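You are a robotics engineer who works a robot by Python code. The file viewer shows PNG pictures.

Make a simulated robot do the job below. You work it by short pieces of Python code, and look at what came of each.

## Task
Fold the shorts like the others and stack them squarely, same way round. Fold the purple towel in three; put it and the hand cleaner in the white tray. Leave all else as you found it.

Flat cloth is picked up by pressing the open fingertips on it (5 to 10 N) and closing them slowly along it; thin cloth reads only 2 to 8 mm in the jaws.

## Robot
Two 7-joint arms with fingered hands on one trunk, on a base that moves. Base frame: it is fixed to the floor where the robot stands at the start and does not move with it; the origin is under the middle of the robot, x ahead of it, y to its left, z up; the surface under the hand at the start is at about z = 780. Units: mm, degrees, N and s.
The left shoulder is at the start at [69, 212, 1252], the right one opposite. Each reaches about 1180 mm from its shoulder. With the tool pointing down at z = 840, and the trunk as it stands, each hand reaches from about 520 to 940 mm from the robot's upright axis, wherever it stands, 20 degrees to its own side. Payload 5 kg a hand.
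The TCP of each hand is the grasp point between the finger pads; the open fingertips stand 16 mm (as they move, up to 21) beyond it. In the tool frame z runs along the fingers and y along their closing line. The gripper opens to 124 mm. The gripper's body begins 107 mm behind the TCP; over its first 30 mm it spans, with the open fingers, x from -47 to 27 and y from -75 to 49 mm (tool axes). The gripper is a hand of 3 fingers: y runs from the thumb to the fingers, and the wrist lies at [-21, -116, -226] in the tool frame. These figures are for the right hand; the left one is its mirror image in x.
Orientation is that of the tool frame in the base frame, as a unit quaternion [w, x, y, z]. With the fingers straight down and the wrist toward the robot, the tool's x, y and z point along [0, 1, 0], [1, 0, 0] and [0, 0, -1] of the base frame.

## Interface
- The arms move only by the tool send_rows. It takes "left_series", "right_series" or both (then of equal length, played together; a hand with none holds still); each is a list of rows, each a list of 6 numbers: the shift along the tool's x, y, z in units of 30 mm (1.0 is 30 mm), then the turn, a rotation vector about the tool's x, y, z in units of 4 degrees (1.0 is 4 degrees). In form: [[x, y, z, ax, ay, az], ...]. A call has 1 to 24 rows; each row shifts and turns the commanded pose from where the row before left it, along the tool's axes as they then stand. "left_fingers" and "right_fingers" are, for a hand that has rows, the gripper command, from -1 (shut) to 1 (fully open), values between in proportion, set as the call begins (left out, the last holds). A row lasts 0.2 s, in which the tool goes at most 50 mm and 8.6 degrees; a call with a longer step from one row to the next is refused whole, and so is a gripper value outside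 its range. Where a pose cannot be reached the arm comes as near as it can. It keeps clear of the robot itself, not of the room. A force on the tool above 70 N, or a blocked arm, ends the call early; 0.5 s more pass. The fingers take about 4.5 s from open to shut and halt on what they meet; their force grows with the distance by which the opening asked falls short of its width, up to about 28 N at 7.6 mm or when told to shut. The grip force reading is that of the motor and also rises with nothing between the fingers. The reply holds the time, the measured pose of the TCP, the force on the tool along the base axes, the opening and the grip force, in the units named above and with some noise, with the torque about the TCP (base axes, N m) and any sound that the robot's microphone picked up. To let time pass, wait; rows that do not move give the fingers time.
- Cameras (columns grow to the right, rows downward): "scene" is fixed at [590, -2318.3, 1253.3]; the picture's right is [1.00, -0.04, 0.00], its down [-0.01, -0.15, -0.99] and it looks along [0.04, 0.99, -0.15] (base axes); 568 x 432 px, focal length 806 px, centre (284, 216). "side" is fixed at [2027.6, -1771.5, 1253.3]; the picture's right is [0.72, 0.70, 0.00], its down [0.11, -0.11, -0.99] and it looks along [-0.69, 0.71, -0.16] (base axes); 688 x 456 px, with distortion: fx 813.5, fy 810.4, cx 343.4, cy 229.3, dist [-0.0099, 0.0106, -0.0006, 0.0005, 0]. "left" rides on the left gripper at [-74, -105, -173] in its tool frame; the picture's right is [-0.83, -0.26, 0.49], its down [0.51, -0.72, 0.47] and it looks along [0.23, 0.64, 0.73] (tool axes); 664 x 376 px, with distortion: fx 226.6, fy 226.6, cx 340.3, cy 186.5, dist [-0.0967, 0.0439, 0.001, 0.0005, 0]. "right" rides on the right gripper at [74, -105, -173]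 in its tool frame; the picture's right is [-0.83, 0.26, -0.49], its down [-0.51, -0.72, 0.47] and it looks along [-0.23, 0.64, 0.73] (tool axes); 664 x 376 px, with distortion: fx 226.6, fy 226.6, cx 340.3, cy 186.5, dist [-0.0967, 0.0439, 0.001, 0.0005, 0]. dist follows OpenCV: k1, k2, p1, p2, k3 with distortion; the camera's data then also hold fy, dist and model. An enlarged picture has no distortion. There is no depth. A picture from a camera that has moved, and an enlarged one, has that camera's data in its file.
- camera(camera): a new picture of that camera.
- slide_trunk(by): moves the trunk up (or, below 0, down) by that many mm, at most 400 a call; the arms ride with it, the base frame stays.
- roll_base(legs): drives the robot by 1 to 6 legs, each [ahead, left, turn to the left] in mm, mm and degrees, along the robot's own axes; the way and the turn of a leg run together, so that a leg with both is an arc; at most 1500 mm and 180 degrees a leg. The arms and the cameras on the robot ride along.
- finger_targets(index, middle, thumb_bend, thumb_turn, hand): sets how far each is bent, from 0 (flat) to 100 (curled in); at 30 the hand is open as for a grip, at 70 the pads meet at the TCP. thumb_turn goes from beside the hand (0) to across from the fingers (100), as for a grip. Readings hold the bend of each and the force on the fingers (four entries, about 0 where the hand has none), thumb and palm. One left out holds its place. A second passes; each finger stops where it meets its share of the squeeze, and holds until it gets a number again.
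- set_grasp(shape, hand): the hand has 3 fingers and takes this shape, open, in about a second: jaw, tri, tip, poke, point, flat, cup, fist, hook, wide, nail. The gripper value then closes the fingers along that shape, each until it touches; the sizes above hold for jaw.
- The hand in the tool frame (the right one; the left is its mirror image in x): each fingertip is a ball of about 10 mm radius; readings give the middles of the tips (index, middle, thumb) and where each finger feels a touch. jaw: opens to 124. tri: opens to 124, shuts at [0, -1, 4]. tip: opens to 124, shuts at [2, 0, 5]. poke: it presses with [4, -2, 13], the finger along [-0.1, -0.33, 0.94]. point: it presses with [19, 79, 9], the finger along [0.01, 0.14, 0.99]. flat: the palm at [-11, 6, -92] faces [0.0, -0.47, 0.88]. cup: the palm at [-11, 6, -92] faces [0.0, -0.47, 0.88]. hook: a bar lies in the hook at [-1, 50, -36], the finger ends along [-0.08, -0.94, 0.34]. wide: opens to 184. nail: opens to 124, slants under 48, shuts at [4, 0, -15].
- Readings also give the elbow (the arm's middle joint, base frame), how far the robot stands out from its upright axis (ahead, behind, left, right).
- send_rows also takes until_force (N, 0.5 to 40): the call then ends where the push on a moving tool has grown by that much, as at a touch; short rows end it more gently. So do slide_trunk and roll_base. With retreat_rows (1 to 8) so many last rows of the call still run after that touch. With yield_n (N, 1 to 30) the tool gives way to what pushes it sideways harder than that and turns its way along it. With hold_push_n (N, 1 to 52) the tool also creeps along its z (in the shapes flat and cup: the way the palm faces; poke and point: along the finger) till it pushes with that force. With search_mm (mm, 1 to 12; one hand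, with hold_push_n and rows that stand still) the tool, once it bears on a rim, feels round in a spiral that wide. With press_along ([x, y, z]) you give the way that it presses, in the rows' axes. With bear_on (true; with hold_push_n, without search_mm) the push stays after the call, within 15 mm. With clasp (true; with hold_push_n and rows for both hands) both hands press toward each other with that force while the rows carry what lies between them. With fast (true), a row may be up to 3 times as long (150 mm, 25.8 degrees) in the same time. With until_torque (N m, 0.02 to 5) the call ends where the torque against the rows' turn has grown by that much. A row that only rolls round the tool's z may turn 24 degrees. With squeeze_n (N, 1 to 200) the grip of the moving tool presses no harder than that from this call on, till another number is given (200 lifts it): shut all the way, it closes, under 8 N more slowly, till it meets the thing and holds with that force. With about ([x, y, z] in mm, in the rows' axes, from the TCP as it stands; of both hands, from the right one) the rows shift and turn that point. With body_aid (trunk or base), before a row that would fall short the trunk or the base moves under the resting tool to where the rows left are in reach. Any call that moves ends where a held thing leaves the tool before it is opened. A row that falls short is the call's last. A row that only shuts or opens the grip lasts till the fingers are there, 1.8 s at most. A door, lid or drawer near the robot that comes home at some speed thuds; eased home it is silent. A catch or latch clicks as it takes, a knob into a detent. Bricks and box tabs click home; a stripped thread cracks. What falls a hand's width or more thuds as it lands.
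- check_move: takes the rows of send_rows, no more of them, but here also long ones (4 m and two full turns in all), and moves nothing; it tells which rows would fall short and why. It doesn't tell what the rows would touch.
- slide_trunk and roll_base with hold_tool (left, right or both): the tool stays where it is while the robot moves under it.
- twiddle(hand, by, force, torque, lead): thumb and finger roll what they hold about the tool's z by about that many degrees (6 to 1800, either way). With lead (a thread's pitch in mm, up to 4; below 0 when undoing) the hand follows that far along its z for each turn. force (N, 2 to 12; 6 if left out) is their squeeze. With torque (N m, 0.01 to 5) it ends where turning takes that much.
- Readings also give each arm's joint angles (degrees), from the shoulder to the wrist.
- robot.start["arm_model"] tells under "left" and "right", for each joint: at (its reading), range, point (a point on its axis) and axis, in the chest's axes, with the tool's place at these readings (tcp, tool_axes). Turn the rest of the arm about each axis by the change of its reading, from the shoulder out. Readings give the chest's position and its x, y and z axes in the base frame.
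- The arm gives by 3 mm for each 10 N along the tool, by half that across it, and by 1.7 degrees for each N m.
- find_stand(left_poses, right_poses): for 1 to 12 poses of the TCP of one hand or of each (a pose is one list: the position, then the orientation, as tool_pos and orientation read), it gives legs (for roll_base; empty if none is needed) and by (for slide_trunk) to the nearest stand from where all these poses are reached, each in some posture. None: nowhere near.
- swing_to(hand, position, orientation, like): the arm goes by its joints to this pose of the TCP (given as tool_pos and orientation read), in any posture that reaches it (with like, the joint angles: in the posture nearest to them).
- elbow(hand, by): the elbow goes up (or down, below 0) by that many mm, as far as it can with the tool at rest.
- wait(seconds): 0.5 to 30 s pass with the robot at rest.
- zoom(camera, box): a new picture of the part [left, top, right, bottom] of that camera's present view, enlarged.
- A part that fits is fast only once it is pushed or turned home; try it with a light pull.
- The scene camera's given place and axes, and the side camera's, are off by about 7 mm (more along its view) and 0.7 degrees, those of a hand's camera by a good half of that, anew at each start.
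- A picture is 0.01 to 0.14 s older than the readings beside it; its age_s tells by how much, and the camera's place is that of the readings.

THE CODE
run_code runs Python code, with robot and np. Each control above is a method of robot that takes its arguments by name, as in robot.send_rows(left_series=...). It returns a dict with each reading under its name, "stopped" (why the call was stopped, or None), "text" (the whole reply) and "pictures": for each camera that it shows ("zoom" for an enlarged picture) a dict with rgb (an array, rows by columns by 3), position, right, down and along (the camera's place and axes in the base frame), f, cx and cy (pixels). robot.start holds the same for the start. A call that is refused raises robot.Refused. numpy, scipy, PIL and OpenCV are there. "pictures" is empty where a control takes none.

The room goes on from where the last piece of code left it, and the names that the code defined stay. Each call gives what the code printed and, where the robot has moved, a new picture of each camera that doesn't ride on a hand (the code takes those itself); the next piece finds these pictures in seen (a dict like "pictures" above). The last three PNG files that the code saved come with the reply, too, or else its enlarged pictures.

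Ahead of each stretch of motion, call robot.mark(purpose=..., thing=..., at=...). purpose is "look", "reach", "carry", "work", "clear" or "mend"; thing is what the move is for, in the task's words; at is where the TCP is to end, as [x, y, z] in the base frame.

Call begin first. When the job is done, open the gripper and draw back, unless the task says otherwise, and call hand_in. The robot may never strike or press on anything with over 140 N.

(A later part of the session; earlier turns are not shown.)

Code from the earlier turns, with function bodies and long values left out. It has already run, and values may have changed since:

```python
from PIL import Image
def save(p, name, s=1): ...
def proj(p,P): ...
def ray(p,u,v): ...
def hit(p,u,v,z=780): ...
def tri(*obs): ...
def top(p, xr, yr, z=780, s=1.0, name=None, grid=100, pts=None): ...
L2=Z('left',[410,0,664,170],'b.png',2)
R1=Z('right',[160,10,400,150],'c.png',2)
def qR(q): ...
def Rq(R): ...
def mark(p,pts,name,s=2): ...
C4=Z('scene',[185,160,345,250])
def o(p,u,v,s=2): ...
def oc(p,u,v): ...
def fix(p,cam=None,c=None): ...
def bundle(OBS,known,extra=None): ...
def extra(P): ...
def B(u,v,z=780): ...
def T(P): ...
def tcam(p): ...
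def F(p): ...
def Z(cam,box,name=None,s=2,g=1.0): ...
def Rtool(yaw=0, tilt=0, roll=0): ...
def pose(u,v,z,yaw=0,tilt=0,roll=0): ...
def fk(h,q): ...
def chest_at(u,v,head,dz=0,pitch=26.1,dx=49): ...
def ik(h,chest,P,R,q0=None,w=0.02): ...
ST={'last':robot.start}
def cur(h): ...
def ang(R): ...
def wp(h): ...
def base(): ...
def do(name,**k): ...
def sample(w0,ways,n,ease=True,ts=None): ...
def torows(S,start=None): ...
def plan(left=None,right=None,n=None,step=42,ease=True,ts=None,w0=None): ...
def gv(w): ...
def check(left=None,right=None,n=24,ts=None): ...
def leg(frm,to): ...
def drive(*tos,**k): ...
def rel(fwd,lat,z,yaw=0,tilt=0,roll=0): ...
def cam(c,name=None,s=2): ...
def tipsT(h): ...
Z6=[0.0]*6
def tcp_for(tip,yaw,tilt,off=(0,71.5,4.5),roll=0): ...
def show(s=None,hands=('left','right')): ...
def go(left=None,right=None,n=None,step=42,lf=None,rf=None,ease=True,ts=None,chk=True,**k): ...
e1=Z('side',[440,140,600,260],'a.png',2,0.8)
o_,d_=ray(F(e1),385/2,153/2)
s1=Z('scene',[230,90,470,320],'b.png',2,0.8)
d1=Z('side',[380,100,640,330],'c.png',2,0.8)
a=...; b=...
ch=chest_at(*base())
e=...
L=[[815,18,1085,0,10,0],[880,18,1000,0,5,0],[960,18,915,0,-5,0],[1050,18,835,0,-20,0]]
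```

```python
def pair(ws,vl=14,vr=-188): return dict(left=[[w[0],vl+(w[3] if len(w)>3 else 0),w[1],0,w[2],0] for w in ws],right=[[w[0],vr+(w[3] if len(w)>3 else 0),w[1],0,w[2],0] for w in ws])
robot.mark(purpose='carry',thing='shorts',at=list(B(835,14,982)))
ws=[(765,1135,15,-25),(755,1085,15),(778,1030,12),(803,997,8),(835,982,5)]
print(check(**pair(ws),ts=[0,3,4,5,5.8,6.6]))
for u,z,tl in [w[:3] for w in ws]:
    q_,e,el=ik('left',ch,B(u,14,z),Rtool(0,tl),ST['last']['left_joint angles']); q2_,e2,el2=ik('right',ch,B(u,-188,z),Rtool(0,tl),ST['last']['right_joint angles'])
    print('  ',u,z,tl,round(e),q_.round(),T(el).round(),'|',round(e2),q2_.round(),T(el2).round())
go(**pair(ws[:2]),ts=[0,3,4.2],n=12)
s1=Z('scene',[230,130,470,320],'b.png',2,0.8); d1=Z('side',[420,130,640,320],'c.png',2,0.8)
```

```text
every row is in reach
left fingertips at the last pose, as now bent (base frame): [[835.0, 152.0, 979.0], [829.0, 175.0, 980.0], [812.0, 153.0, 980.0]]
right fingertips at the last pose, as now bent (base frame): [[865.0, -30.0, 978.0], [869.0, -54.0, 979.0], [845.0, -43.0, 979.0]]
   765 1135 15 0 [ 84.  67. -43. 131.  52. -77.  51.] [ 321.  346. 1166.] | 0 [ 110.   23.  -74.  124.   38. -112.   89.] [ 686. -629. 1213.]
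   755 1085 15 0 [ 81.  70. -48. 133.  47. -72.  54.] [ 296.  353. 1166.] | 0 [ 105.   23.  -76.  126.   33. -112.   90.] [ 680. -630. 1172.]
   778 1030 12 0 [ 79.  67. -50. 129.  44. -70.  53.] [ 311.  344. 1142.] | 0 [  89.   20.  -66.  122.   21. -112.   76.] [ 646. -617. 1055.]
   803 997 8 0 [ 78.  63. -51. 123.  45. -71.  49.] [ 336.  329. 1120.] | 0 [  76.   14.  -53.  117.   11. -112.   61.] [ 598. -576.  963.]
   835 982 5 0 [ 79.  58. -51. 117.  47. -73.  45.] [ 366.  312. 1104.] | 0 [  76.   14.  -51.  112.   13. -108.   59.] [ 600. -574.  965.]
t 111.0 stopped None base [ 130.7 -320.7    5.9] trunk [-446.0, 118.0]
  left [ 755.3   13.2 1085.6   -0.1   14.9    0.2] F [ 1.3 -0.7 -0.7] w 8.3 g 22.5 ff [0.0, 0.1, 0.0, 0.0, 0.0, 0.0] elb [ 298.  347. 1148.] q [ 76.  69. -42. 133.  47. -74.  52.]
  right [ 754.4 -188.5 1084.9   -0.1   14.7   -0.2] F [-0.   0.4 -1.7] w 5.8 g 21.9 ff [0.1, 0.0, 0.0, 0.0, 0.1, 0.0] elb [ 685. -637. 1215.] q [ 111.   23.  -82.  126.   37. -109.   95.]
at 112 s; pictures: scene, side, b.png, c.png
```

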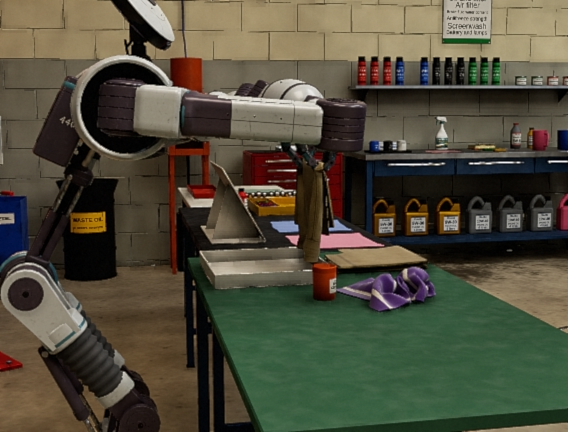

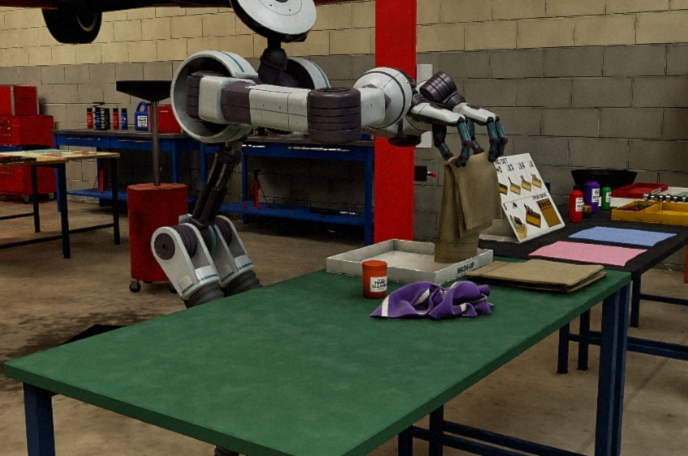

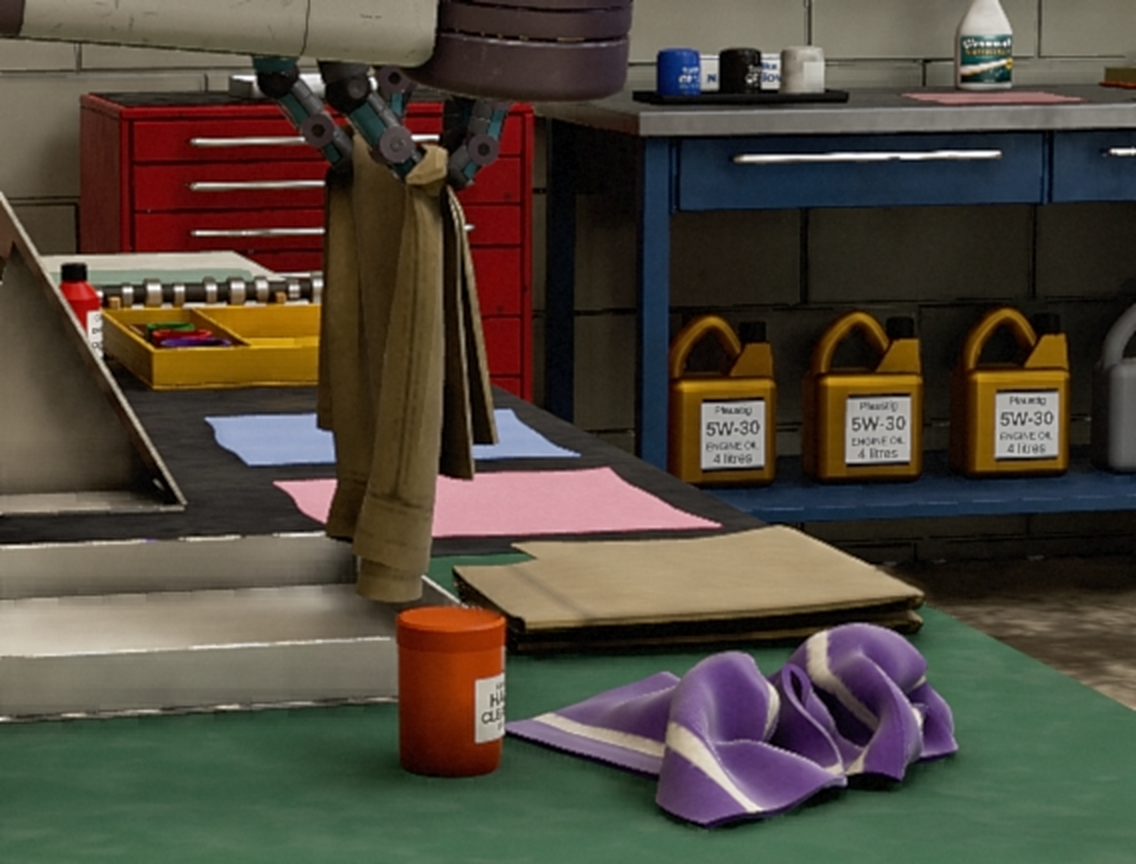

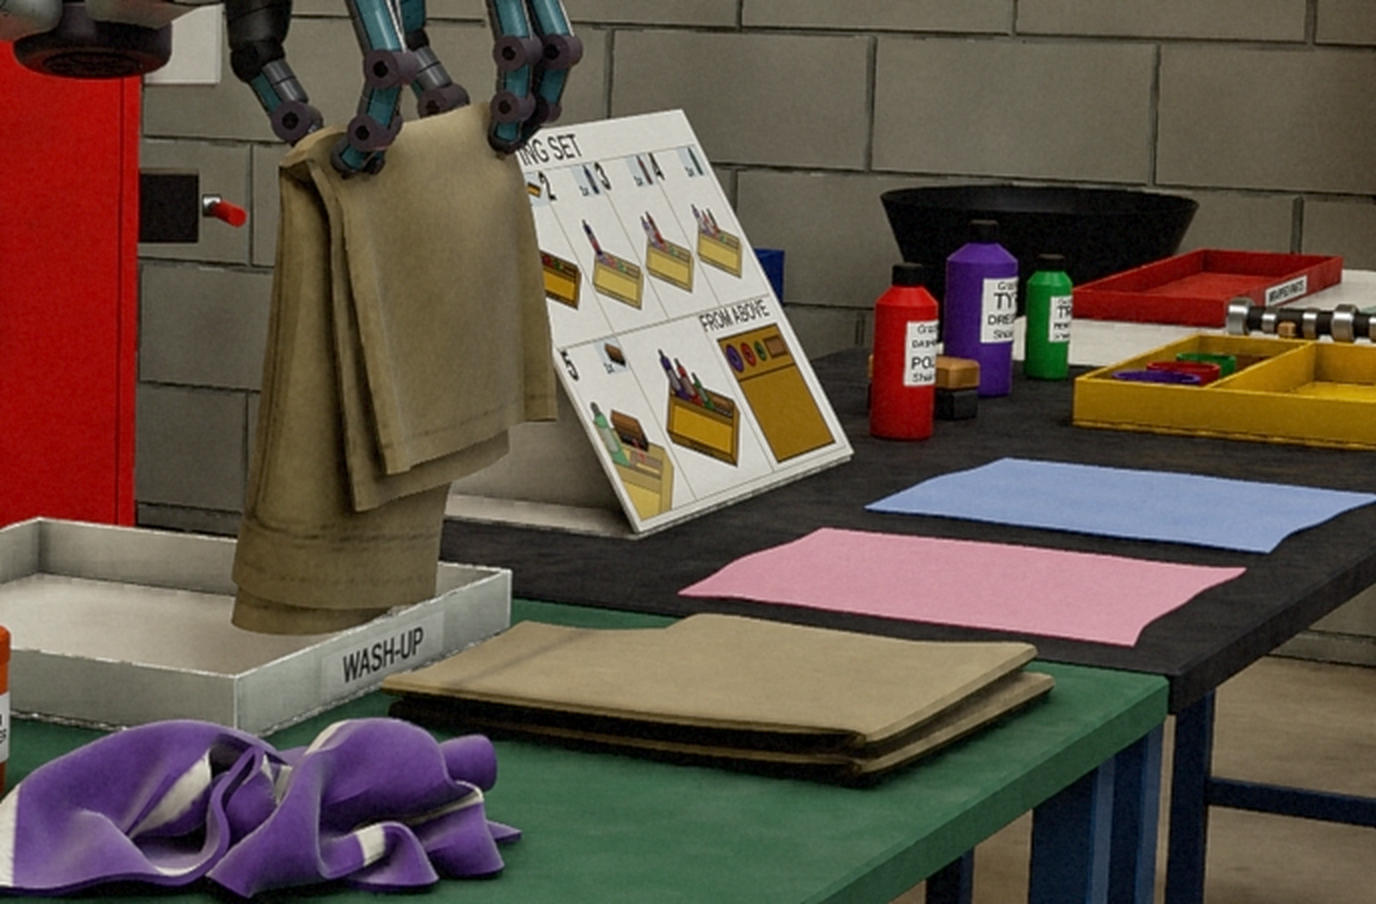

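```python
ws=[(766,1048,12),(795,1018,8),(822,992,5),(850,976,2)]
robot.mark(purpose='carry',thing='shorts',at=list(B(850,14,976)))
go(**pair(ws),n=12)
s1=Z('scene',[270,160,450,300],'b.png',2,0.8); d1=Z('side',[420,160,640,310],'c.png',2,0.8)
```

```text
t 114.5 stopped None base [ 130.7 -320.7    5.9] trunk [-446.0, 118.0]
  left [850.3  13.5 976.1  -0.    2.4   0.1] F [-0.1 -0.4 -0.3] w 8.3 g 22.1 ff [0.0, 0.0, 0.0, 0.0, 0.1, 0.0] elb [ 384.  295. 1087.] q [ 78.  55. -48. 113.  48. -76.  42.]
  right [ 850.7 -188.2  976.7    0.2    2.1    0.3] F [-0.2  0.8 -0.8] w 5.8 g 21.9 ff [0.0, 0.1, 0.0, 0.0, 0.1, 0.0] elb [ 678. -652. 1184.] q [107.  25. -86. 108.  43. -90.  87.]
at 115 s; pictures: scene, side, b.png, c.png
```

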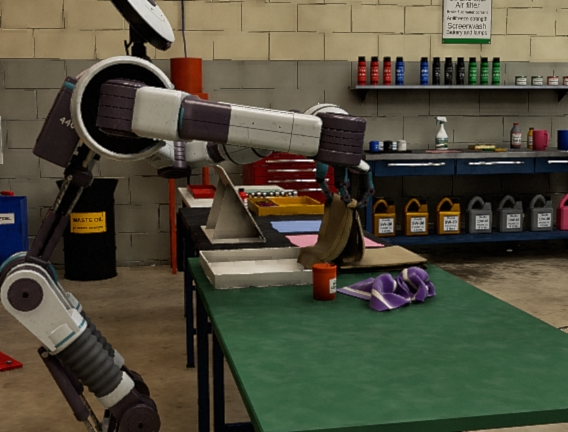

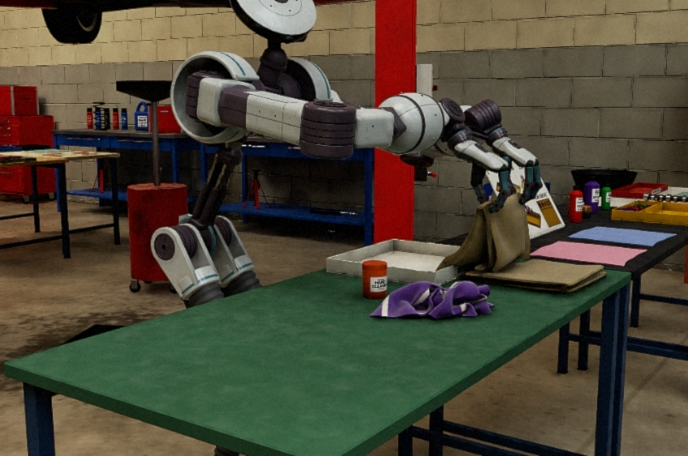

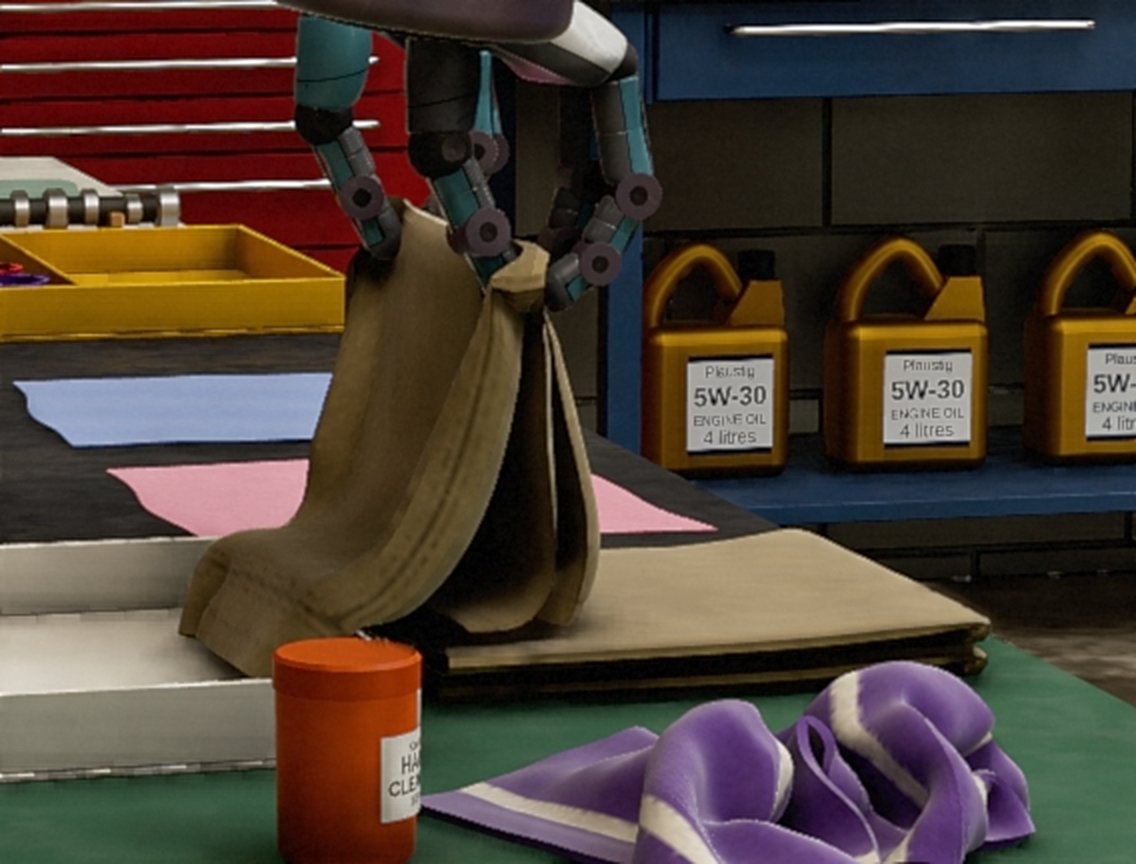

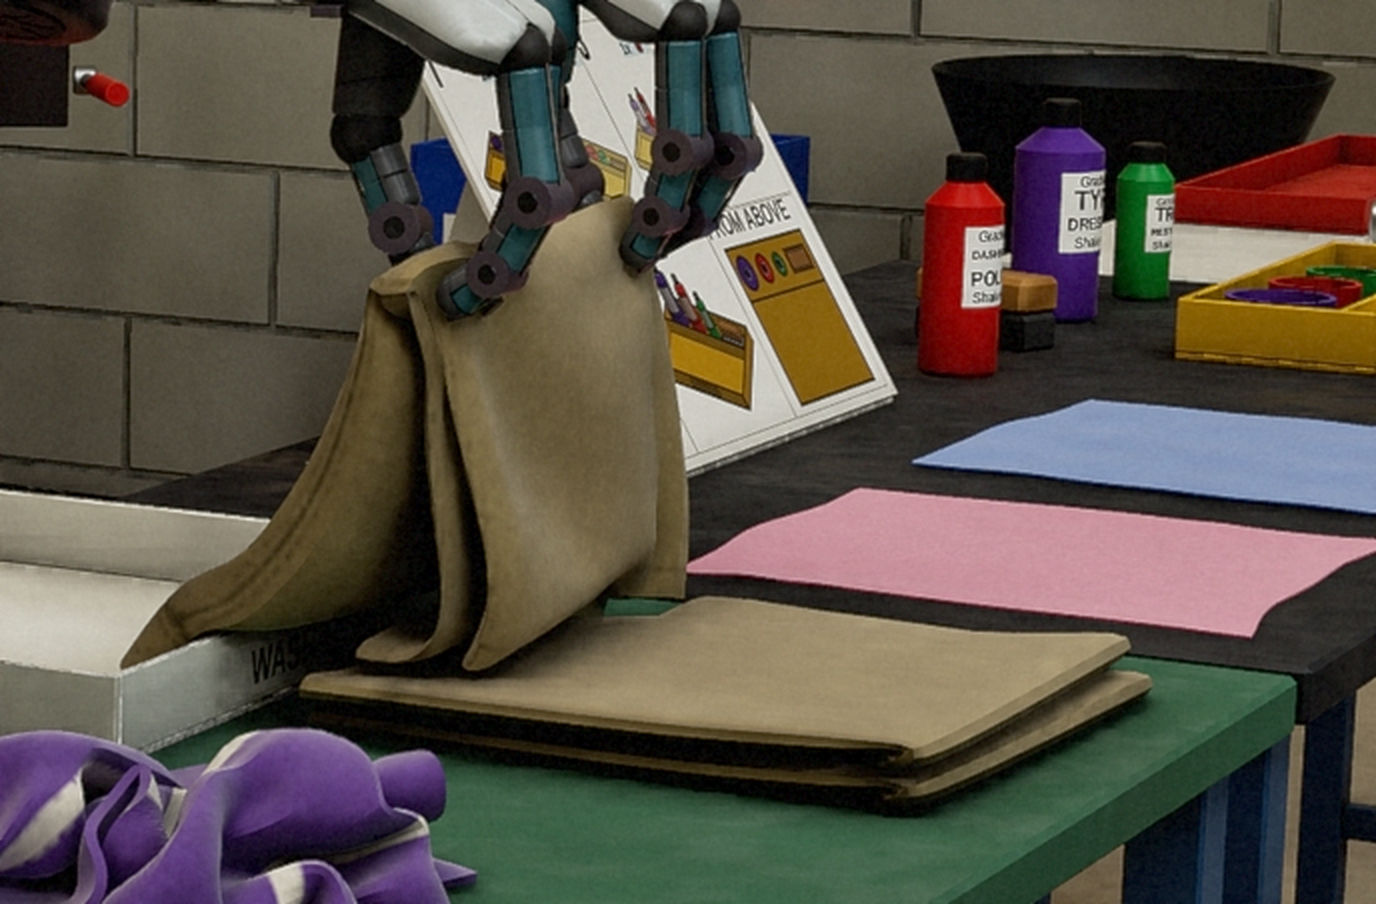

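```python
ws=[(900,955,-2),(960,912,-8),(1012,868,-16),(1040,846,-22)]
robot.mark(purpose='carry',thing='shorts',at=list(B(1040,14,846)))
go(**pair(ws),n=14)
s1=Z('scene',[290,200,460,300],'b.png',2,0.8); d1=Z('side',[450,200,640,310],'c.png',2,0.8); pl=cam('left','a.png'); pr=cam('right')
```

```text
t 117.9 stopped None base [ 130.7 -320.7    5.9] trunk [-446.0, 118.0]
  left [1039.2   14.5  845.3    0.1  -22.4   -0.1] F [-2.4 -1.4 -0.8] w 8.0 g 22.1 ff [0.2, 0.1, 0.0, 0.0, 0.0, 0.0] elb [ 580.  102. 1094.] q [ 93.  24. -57.  49.  56. -78.  13.]
  right [1039.8 -188.6  846.7   -0.2  -21.9    0.1] F [-0.6  0.8 -0.6] w 5.4 g 22.1 ff [0.0, 0.0, 0.0, 0.0, 0.0, 0.1] elb [ 686. -503. 1144.] q [102.   7. -82.  48.  65. -75.  48.]
at 118 s; pictures: scene, side, b.png, c.png, a.png
```

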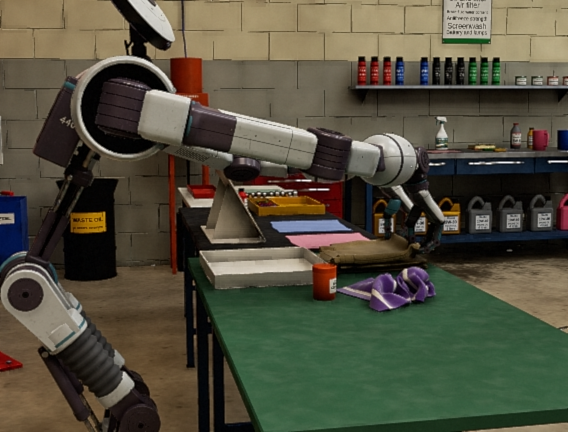

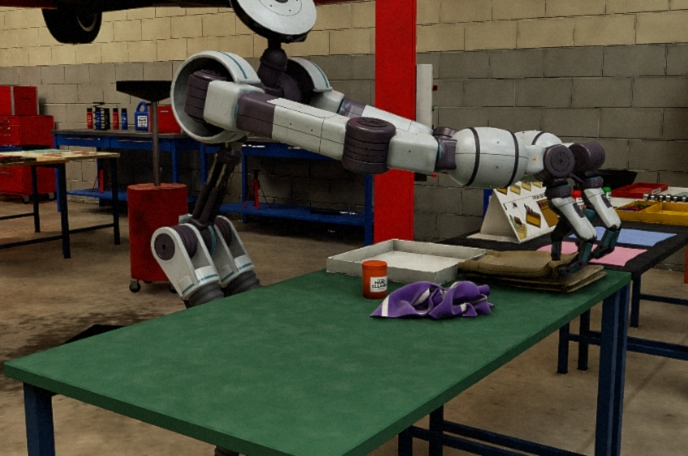

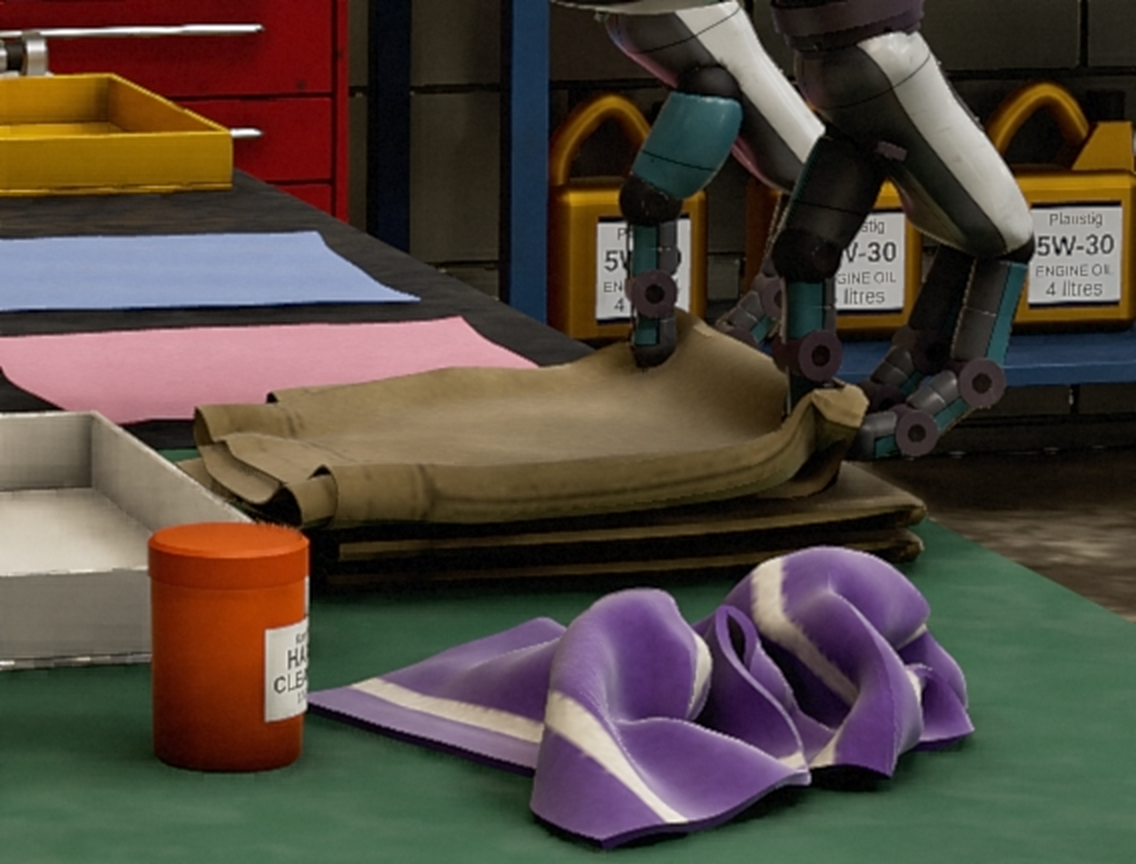

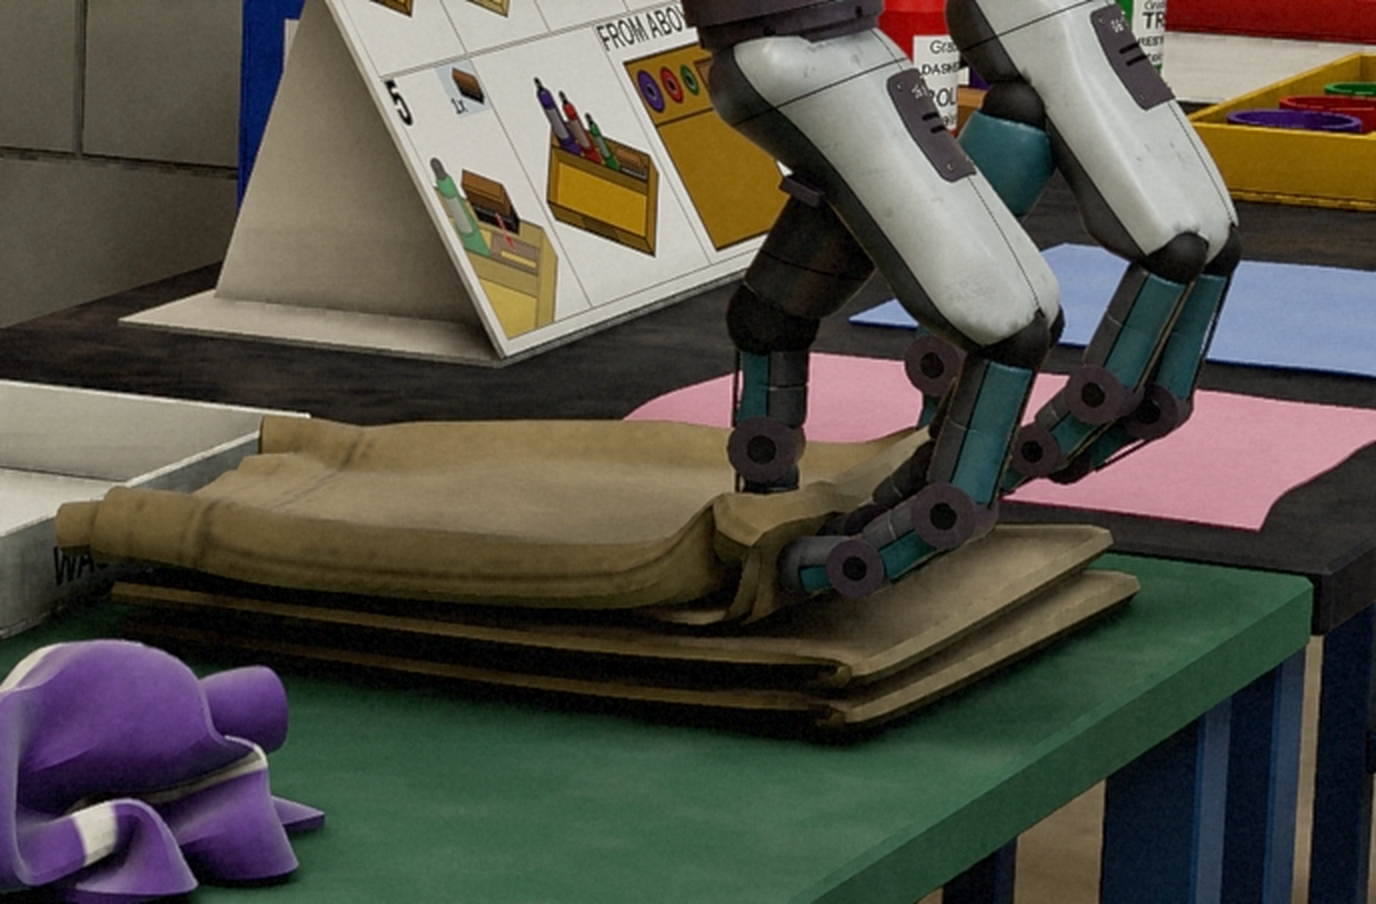

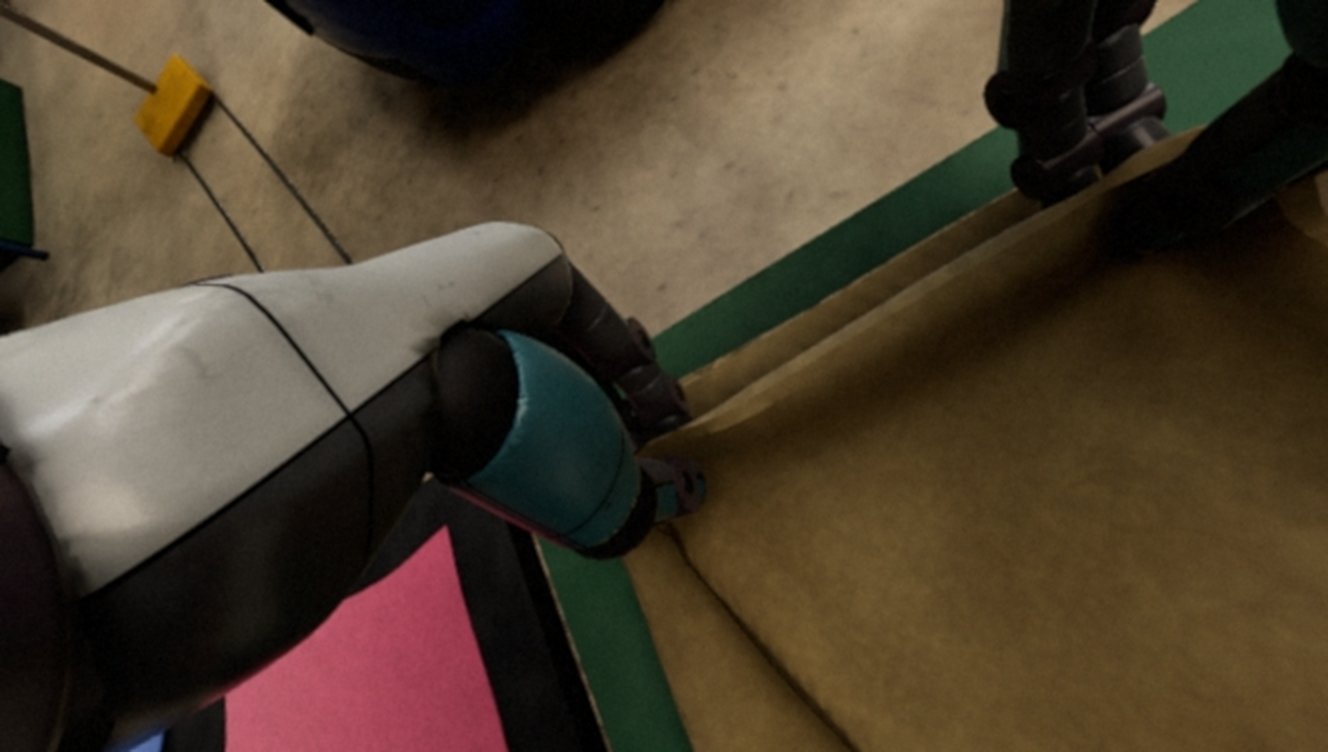

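```python
for nm,a,b in [('waist inner',(57,525),(300,510)),('waist outer',(100,520),(333,495)),('seam',(205,545),(432,500)),('fold end',(718,510),(815,398)),('waist left',(262,420),(195,408))]:
    X,e=tri((F(d1),a[0]/2,a[1]/2),(F(s1),b[0]/2,b[1]/2)); print(nm,X.round(),e)
a=top(F(pl),(850,1150),(-300,150),z=815,s=1.5,grid=50);b=top(F(pr),(850,1150),(-300,150),z=815,s=1.5,grid=50)
Image.fromarray(np.hstack([a,b])).save('a.png')
print(check(**pair([(1052,838,-24),(1072,850,-12),(1060,900,0)]),ts=[0,1,2,3]))
```

```text
waist inner [ 791. -233.  824.] [1.1, 1.1]
waist outer [ 807. -230.  828.] [0.1, 0.1]
seam [ 849. -234.  825.] [0.0, 0.0]
fold end [1026. -218.  857.] [2.1, 2.1]
waist left [791. -58. 836.] [0.8, 0.8]
every row is in reach
left fingertips at the last pose, as now bent (base frame): [[1056.0, 191.0, 895.0], [1050.0, 215.0, 897.0], [1032.0, 193.0, 898.0]]
right fingertips at the last pose, as now bent (base frame): [[1086.0, 11.0, 895.0], [1090.0, -13.0, 896.0], [1066.0, -2.0, 898.0]]
at 118 s; pictures: scene, side, a.png
```

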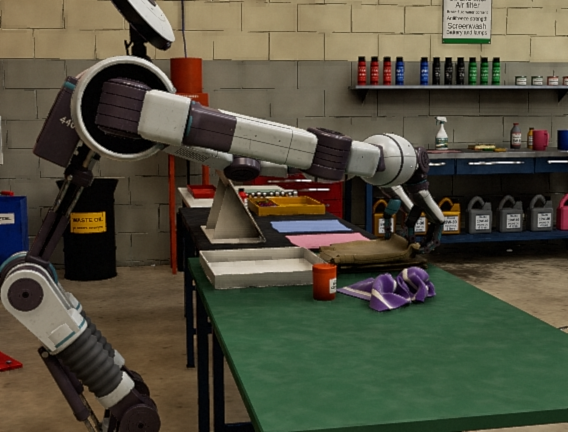

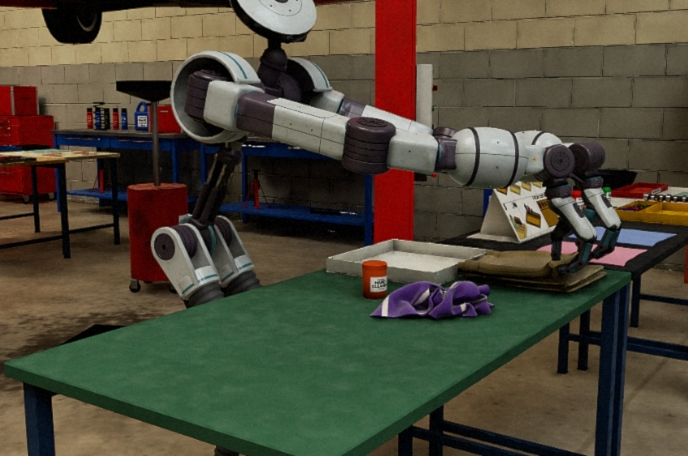

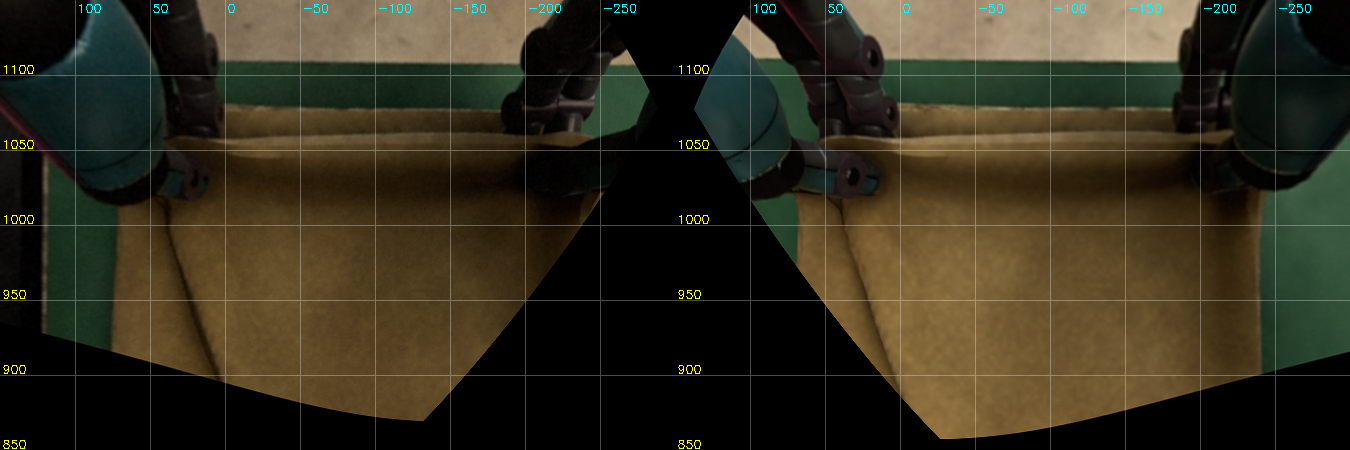

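```python
robot.mark(purpose='carry',thing='shorts',at=list(B(1053,14,838)))
go(**pair([(1053,838,-24)]),n=4,quiet=True)
robot.mark(purpose='clear',thing='shorts',at=list(B(1055,14,905)))
go(**pair([(1054,839,-23),(1066,845,-15),(1070,868,-8),(1055,905,0)]),ts=[0,2,3.3,4.3,5.5],n=15,lf=55,rf=55)
s1=Z('scene',[290,200,460,300],'b.png',2,0.8); d1=Z('side',[450,200,640,310],'c.png',2,0.8); pl=cam('left','a.png'); pr=cam('right')
```

```text
t 123.0 stopped None base [ 130.7 -320.7    5.9] trunk [-446.0, 118.0]
  left [1056.1   14.1  903.9   -0.    -0.2    0. ] F [ 0.2 -0.1  0. ] w 56.0 g 0.1 ff [0.1, 0.1, 0.0, 0.0, 0.0, 0.0] elb [ 523.  175. 1075.] q [ 88.  34. -54.  72.  47. -65.  25.]
  right [1056.5 -188.4  903.    -0.3   -0.6    0.1] F [ 0.1 -0.2 -0.4] w 55.7 g 0.0 ff [0.0, 0.0, 0.0, 0.0, 0.0, 0.0] elb [ 689. -571. 1168.] q [106.  15. -88.  69.  47. -69.  68.]
at 123 s; pictures: scene, side, b.png, c.png, a.png
```

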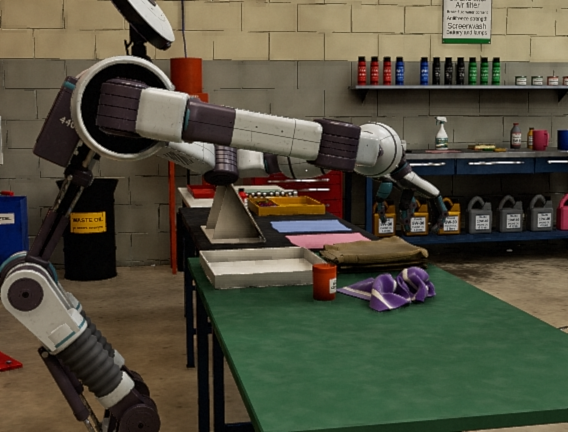

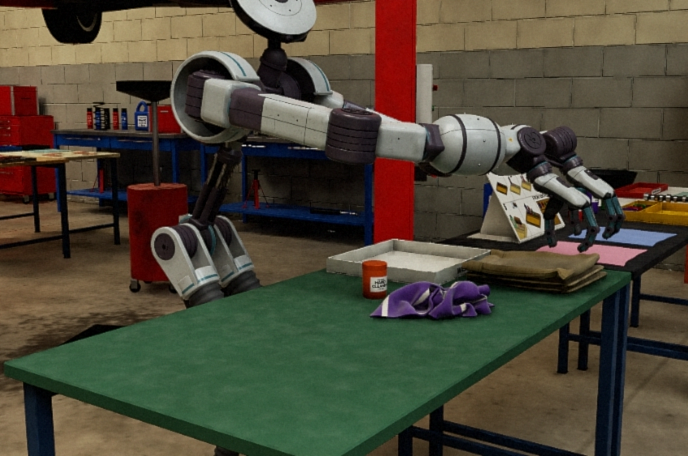

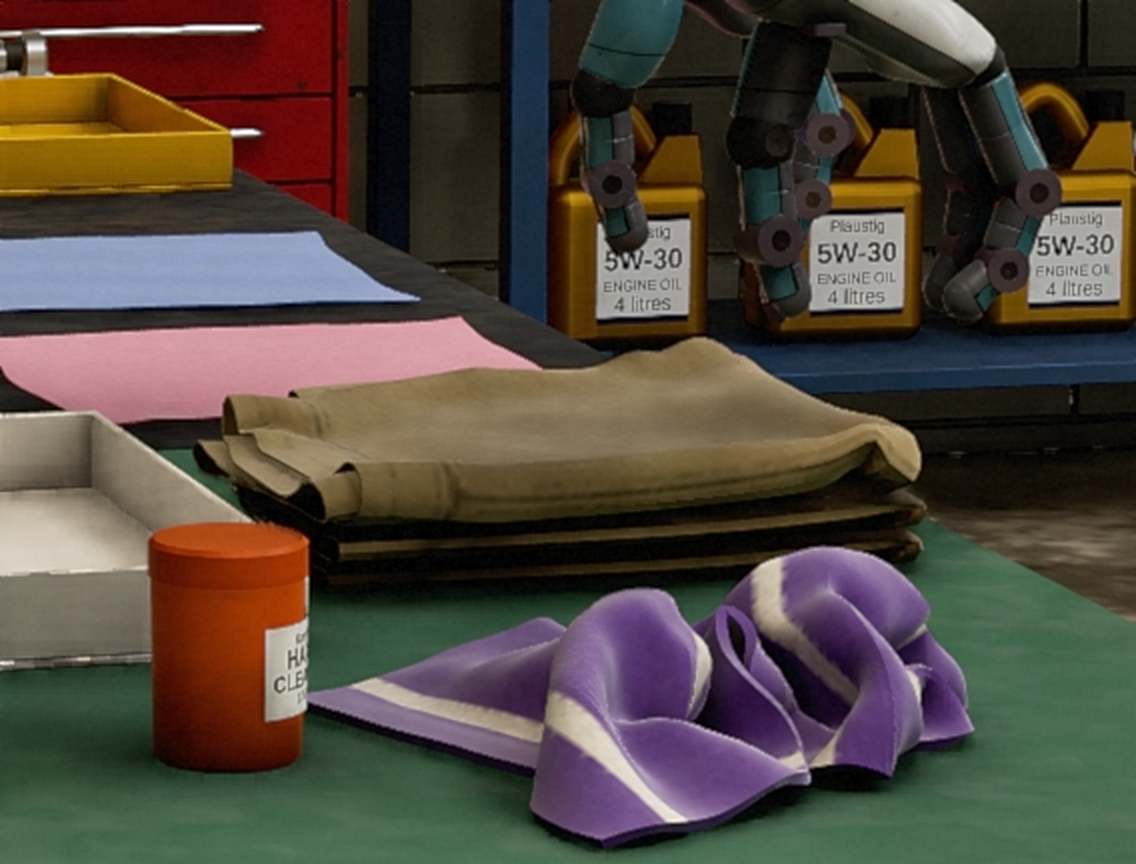

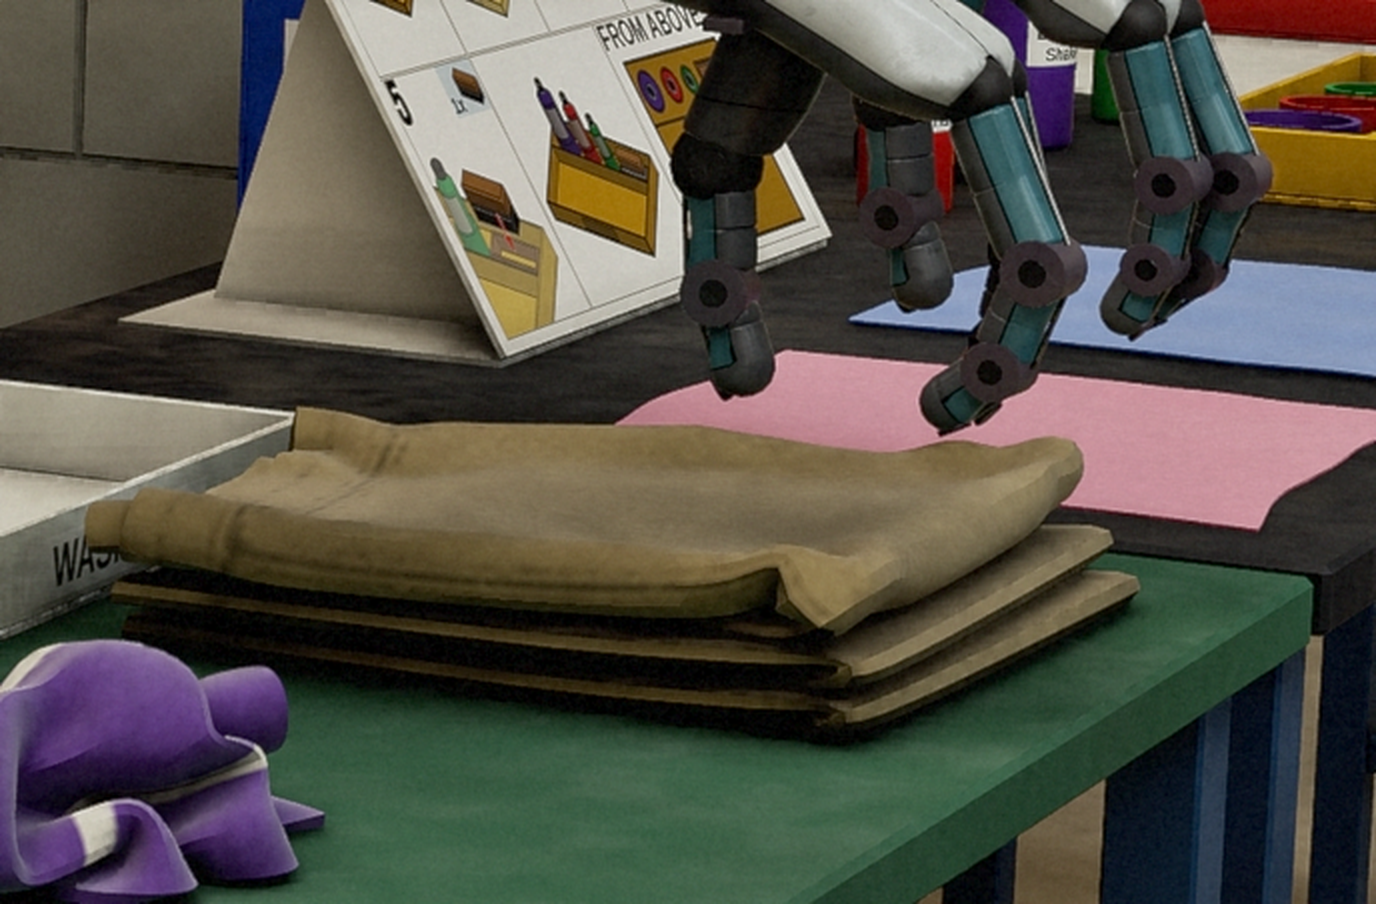

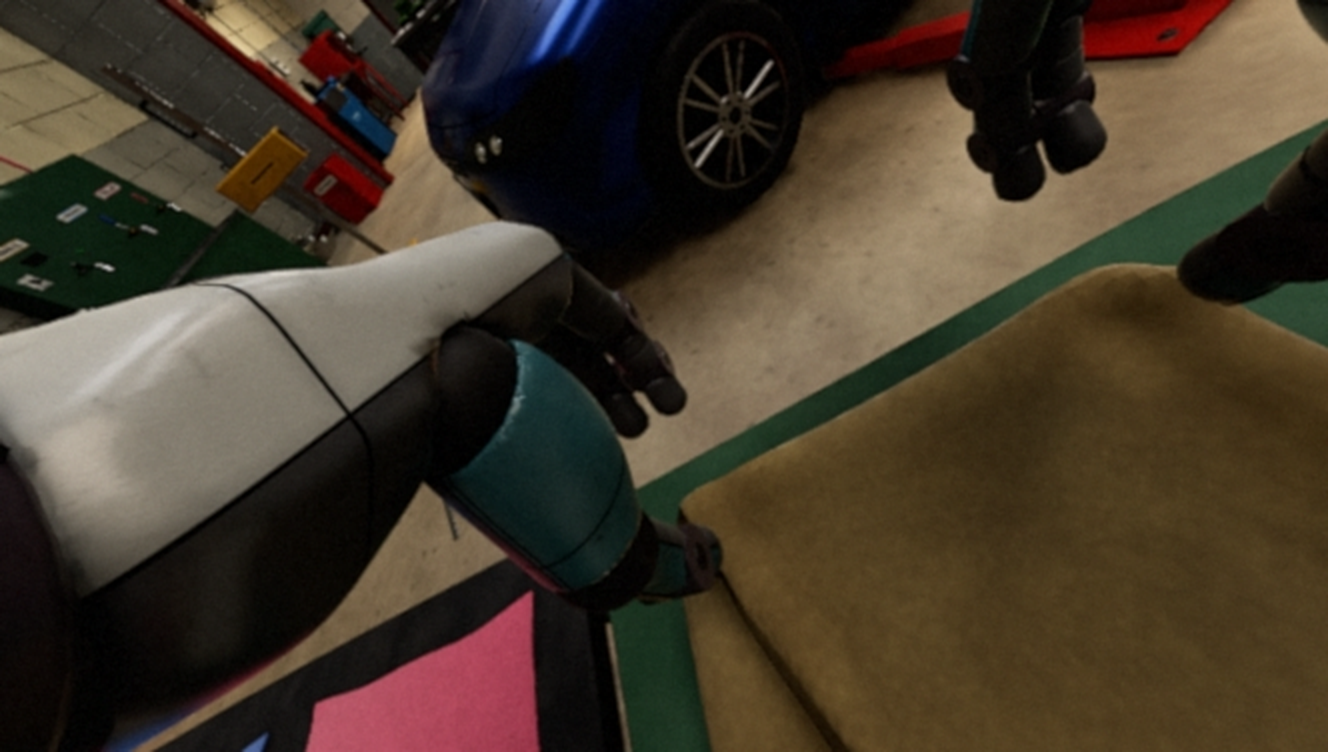

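```python
for nm,a,b in [('waist inner',(87,522),(325,505)),('waist outer',(128,520),(360,490)),('fold right',(830,630),(912,482)),('fold left top',(1060,438),(700,338)),('waist left',(296,410),(226,398))]:
    X,e=tri((F(d1),a[0]/2,a[1]/2),(F(s1),b[0]/2,b[1]/2)); print(nm,X.round(),e)
ref=[(810,-225),(813,-43),(884,-4),(882,57),(1078,45),(1078,-225)]
a=top(F(pl),(850,1150),(-300,150),z=825,s=1.5,grid=50,pts=ref);b=top(F(pr),(850,1150),(-300,150),z=825,s=1.5,grid=50,pts=ref)
Image.fromarray(np.hstack([a,b])).save('a.png')
```

```text
waist inner [ 802. -232.  826.] [1.5, 1.5]
waist outer [ 818. -231.  830.] [0.1, 0.1]
fold right [1068. -226.  822.] [0.6, 0.6]
fold left top [1065.   32.  844.] [0.9, 0.9]
waist left [806. -59. 841.] [0.2, 0.2]
at 123 s; pictures: a.png
```

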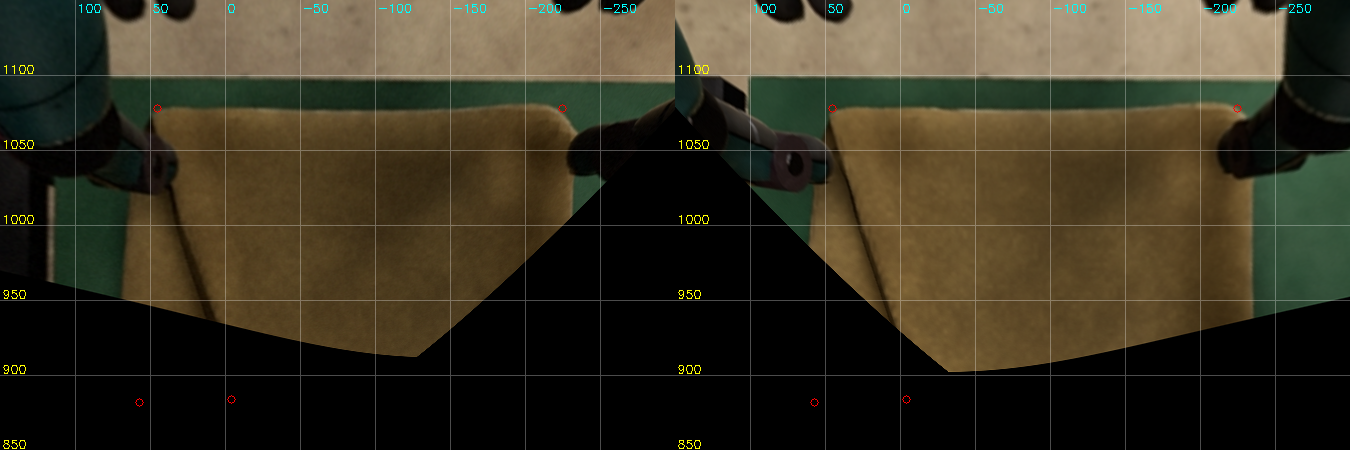

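```python
robot.mark(purpose='work',thing='shorts',at=list(B(1022,22,832)))
go(left=[[1026,20,875,0,0,0],[1022,22,842,0,0,0]],right=[[1026,-198,875,0,0,0],[1022,-203,842,0,0,0]],n=6,quiet=True)
s=do('send_rows',left_series=[Z6]*6,right_series=[Z6]*6,hold_push_n=5); show()
robot.mark(purpose='clear',thing='shorts',at=list(B(900,-60,960)))
go(left=[[1020,22,880,0,0,0],[900,-60,965,0,0,0]],right=[[1020,-203,880,0,0,0],[880,-480,990,0,0,0]],ts=[0,1,4],n=12)
s1=Z('scene',[290,200,460,320],'b.png',2,0.8); d1=Z('side',[450,200,640,310],'c.png',2,0.8); pl=cam('left','a.png'); pr=cam('right')
```

```text
t 126.5 stopped None base [ 130.7 -320.7    5.9] trunk [-446.0, 118.0]
  left [1021.8   21.9  837.8   -0.1   -0.     0. ] F [ 0.6 -0.5  1.6] w 55.7 g 0.0 ff [0.1, 0.0, 0.0, 0.0, 0.0, 0.0] elb [ 490.  193. 1046.] q [ 82.  37. -55.  76.  45. -61.  27.]
  right [1021.7 -202.6  836.9    0.2    0.6   -0.1] F [0.6 0.3 3.1] w 53.8 g 0.1 ff [0.0, 0.1, 0.1, 0.1, 0.0, 0.0] elb [ 678. -598. 1132.] q [101.  19. -90.  75.  41. -67.  73.]
Traceback (most recent call last):
  File "code53", line 6, in <module>
    go(left=[[1020,22,880,0,0,0],[900,-60,965,0,0,0]],right=[[1020,-203,880,0,0,0],[880,-480,990,0,0,0]],ts=[0,1,4],n=12)
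    ~~^^^^^^^^^^^^^^^^^^^^^^^^^^^^^^^^^^^^^^^^^^^^^^^^^^^^^^^^^^^^^^^^^^^^^^^^^^^^^^^^^^^^^^^^^^^^^^^^^^^^^^^^^^^^^^^^^^^
  File "code34", line 12, in go
    return _go(left,right,n,step,lf,rf,ease,ts,**k)
  File "code14", line 51, in go
    s=do('send_rows',**a,**k)
  File "code14", line 21, in do
    s=getattr(robot,name)(**k); ST['last']=s; return s
Refused: row 9 steps farther than a row can; nothing moved
at 126 s; pictures: scene, side
```

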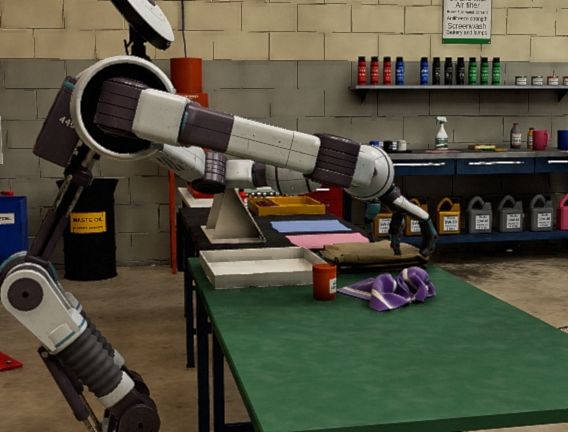

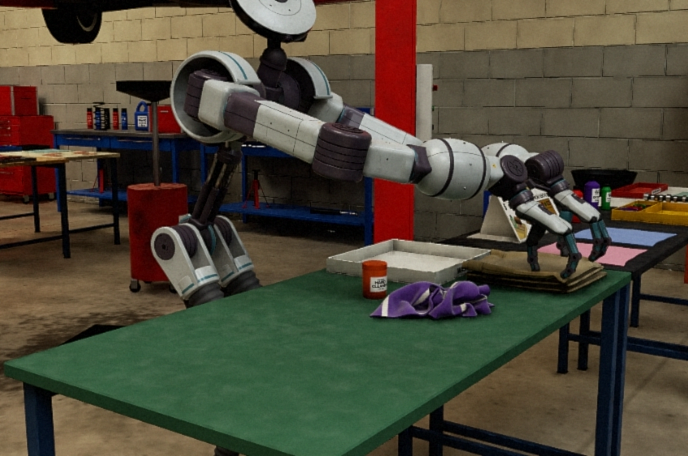

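```python
a=top(F(R1),(620,1020),(-720,-300),z=790,s=1.7,grid=50);b=top(F(L2),(620,1020),(-720,-300),z=790,s=1.7,grid=50)
Image.fromarray(np.hstack([a,b])).save('a.png')
t1=Z('side',[365,265,500,330],'b.png',2,0.7); t2=Z('scene',[325,255,445,320],'c.png',2.4,0.7)
```

```text
at 126 s; pictures: a.png, b.png, c.png
```

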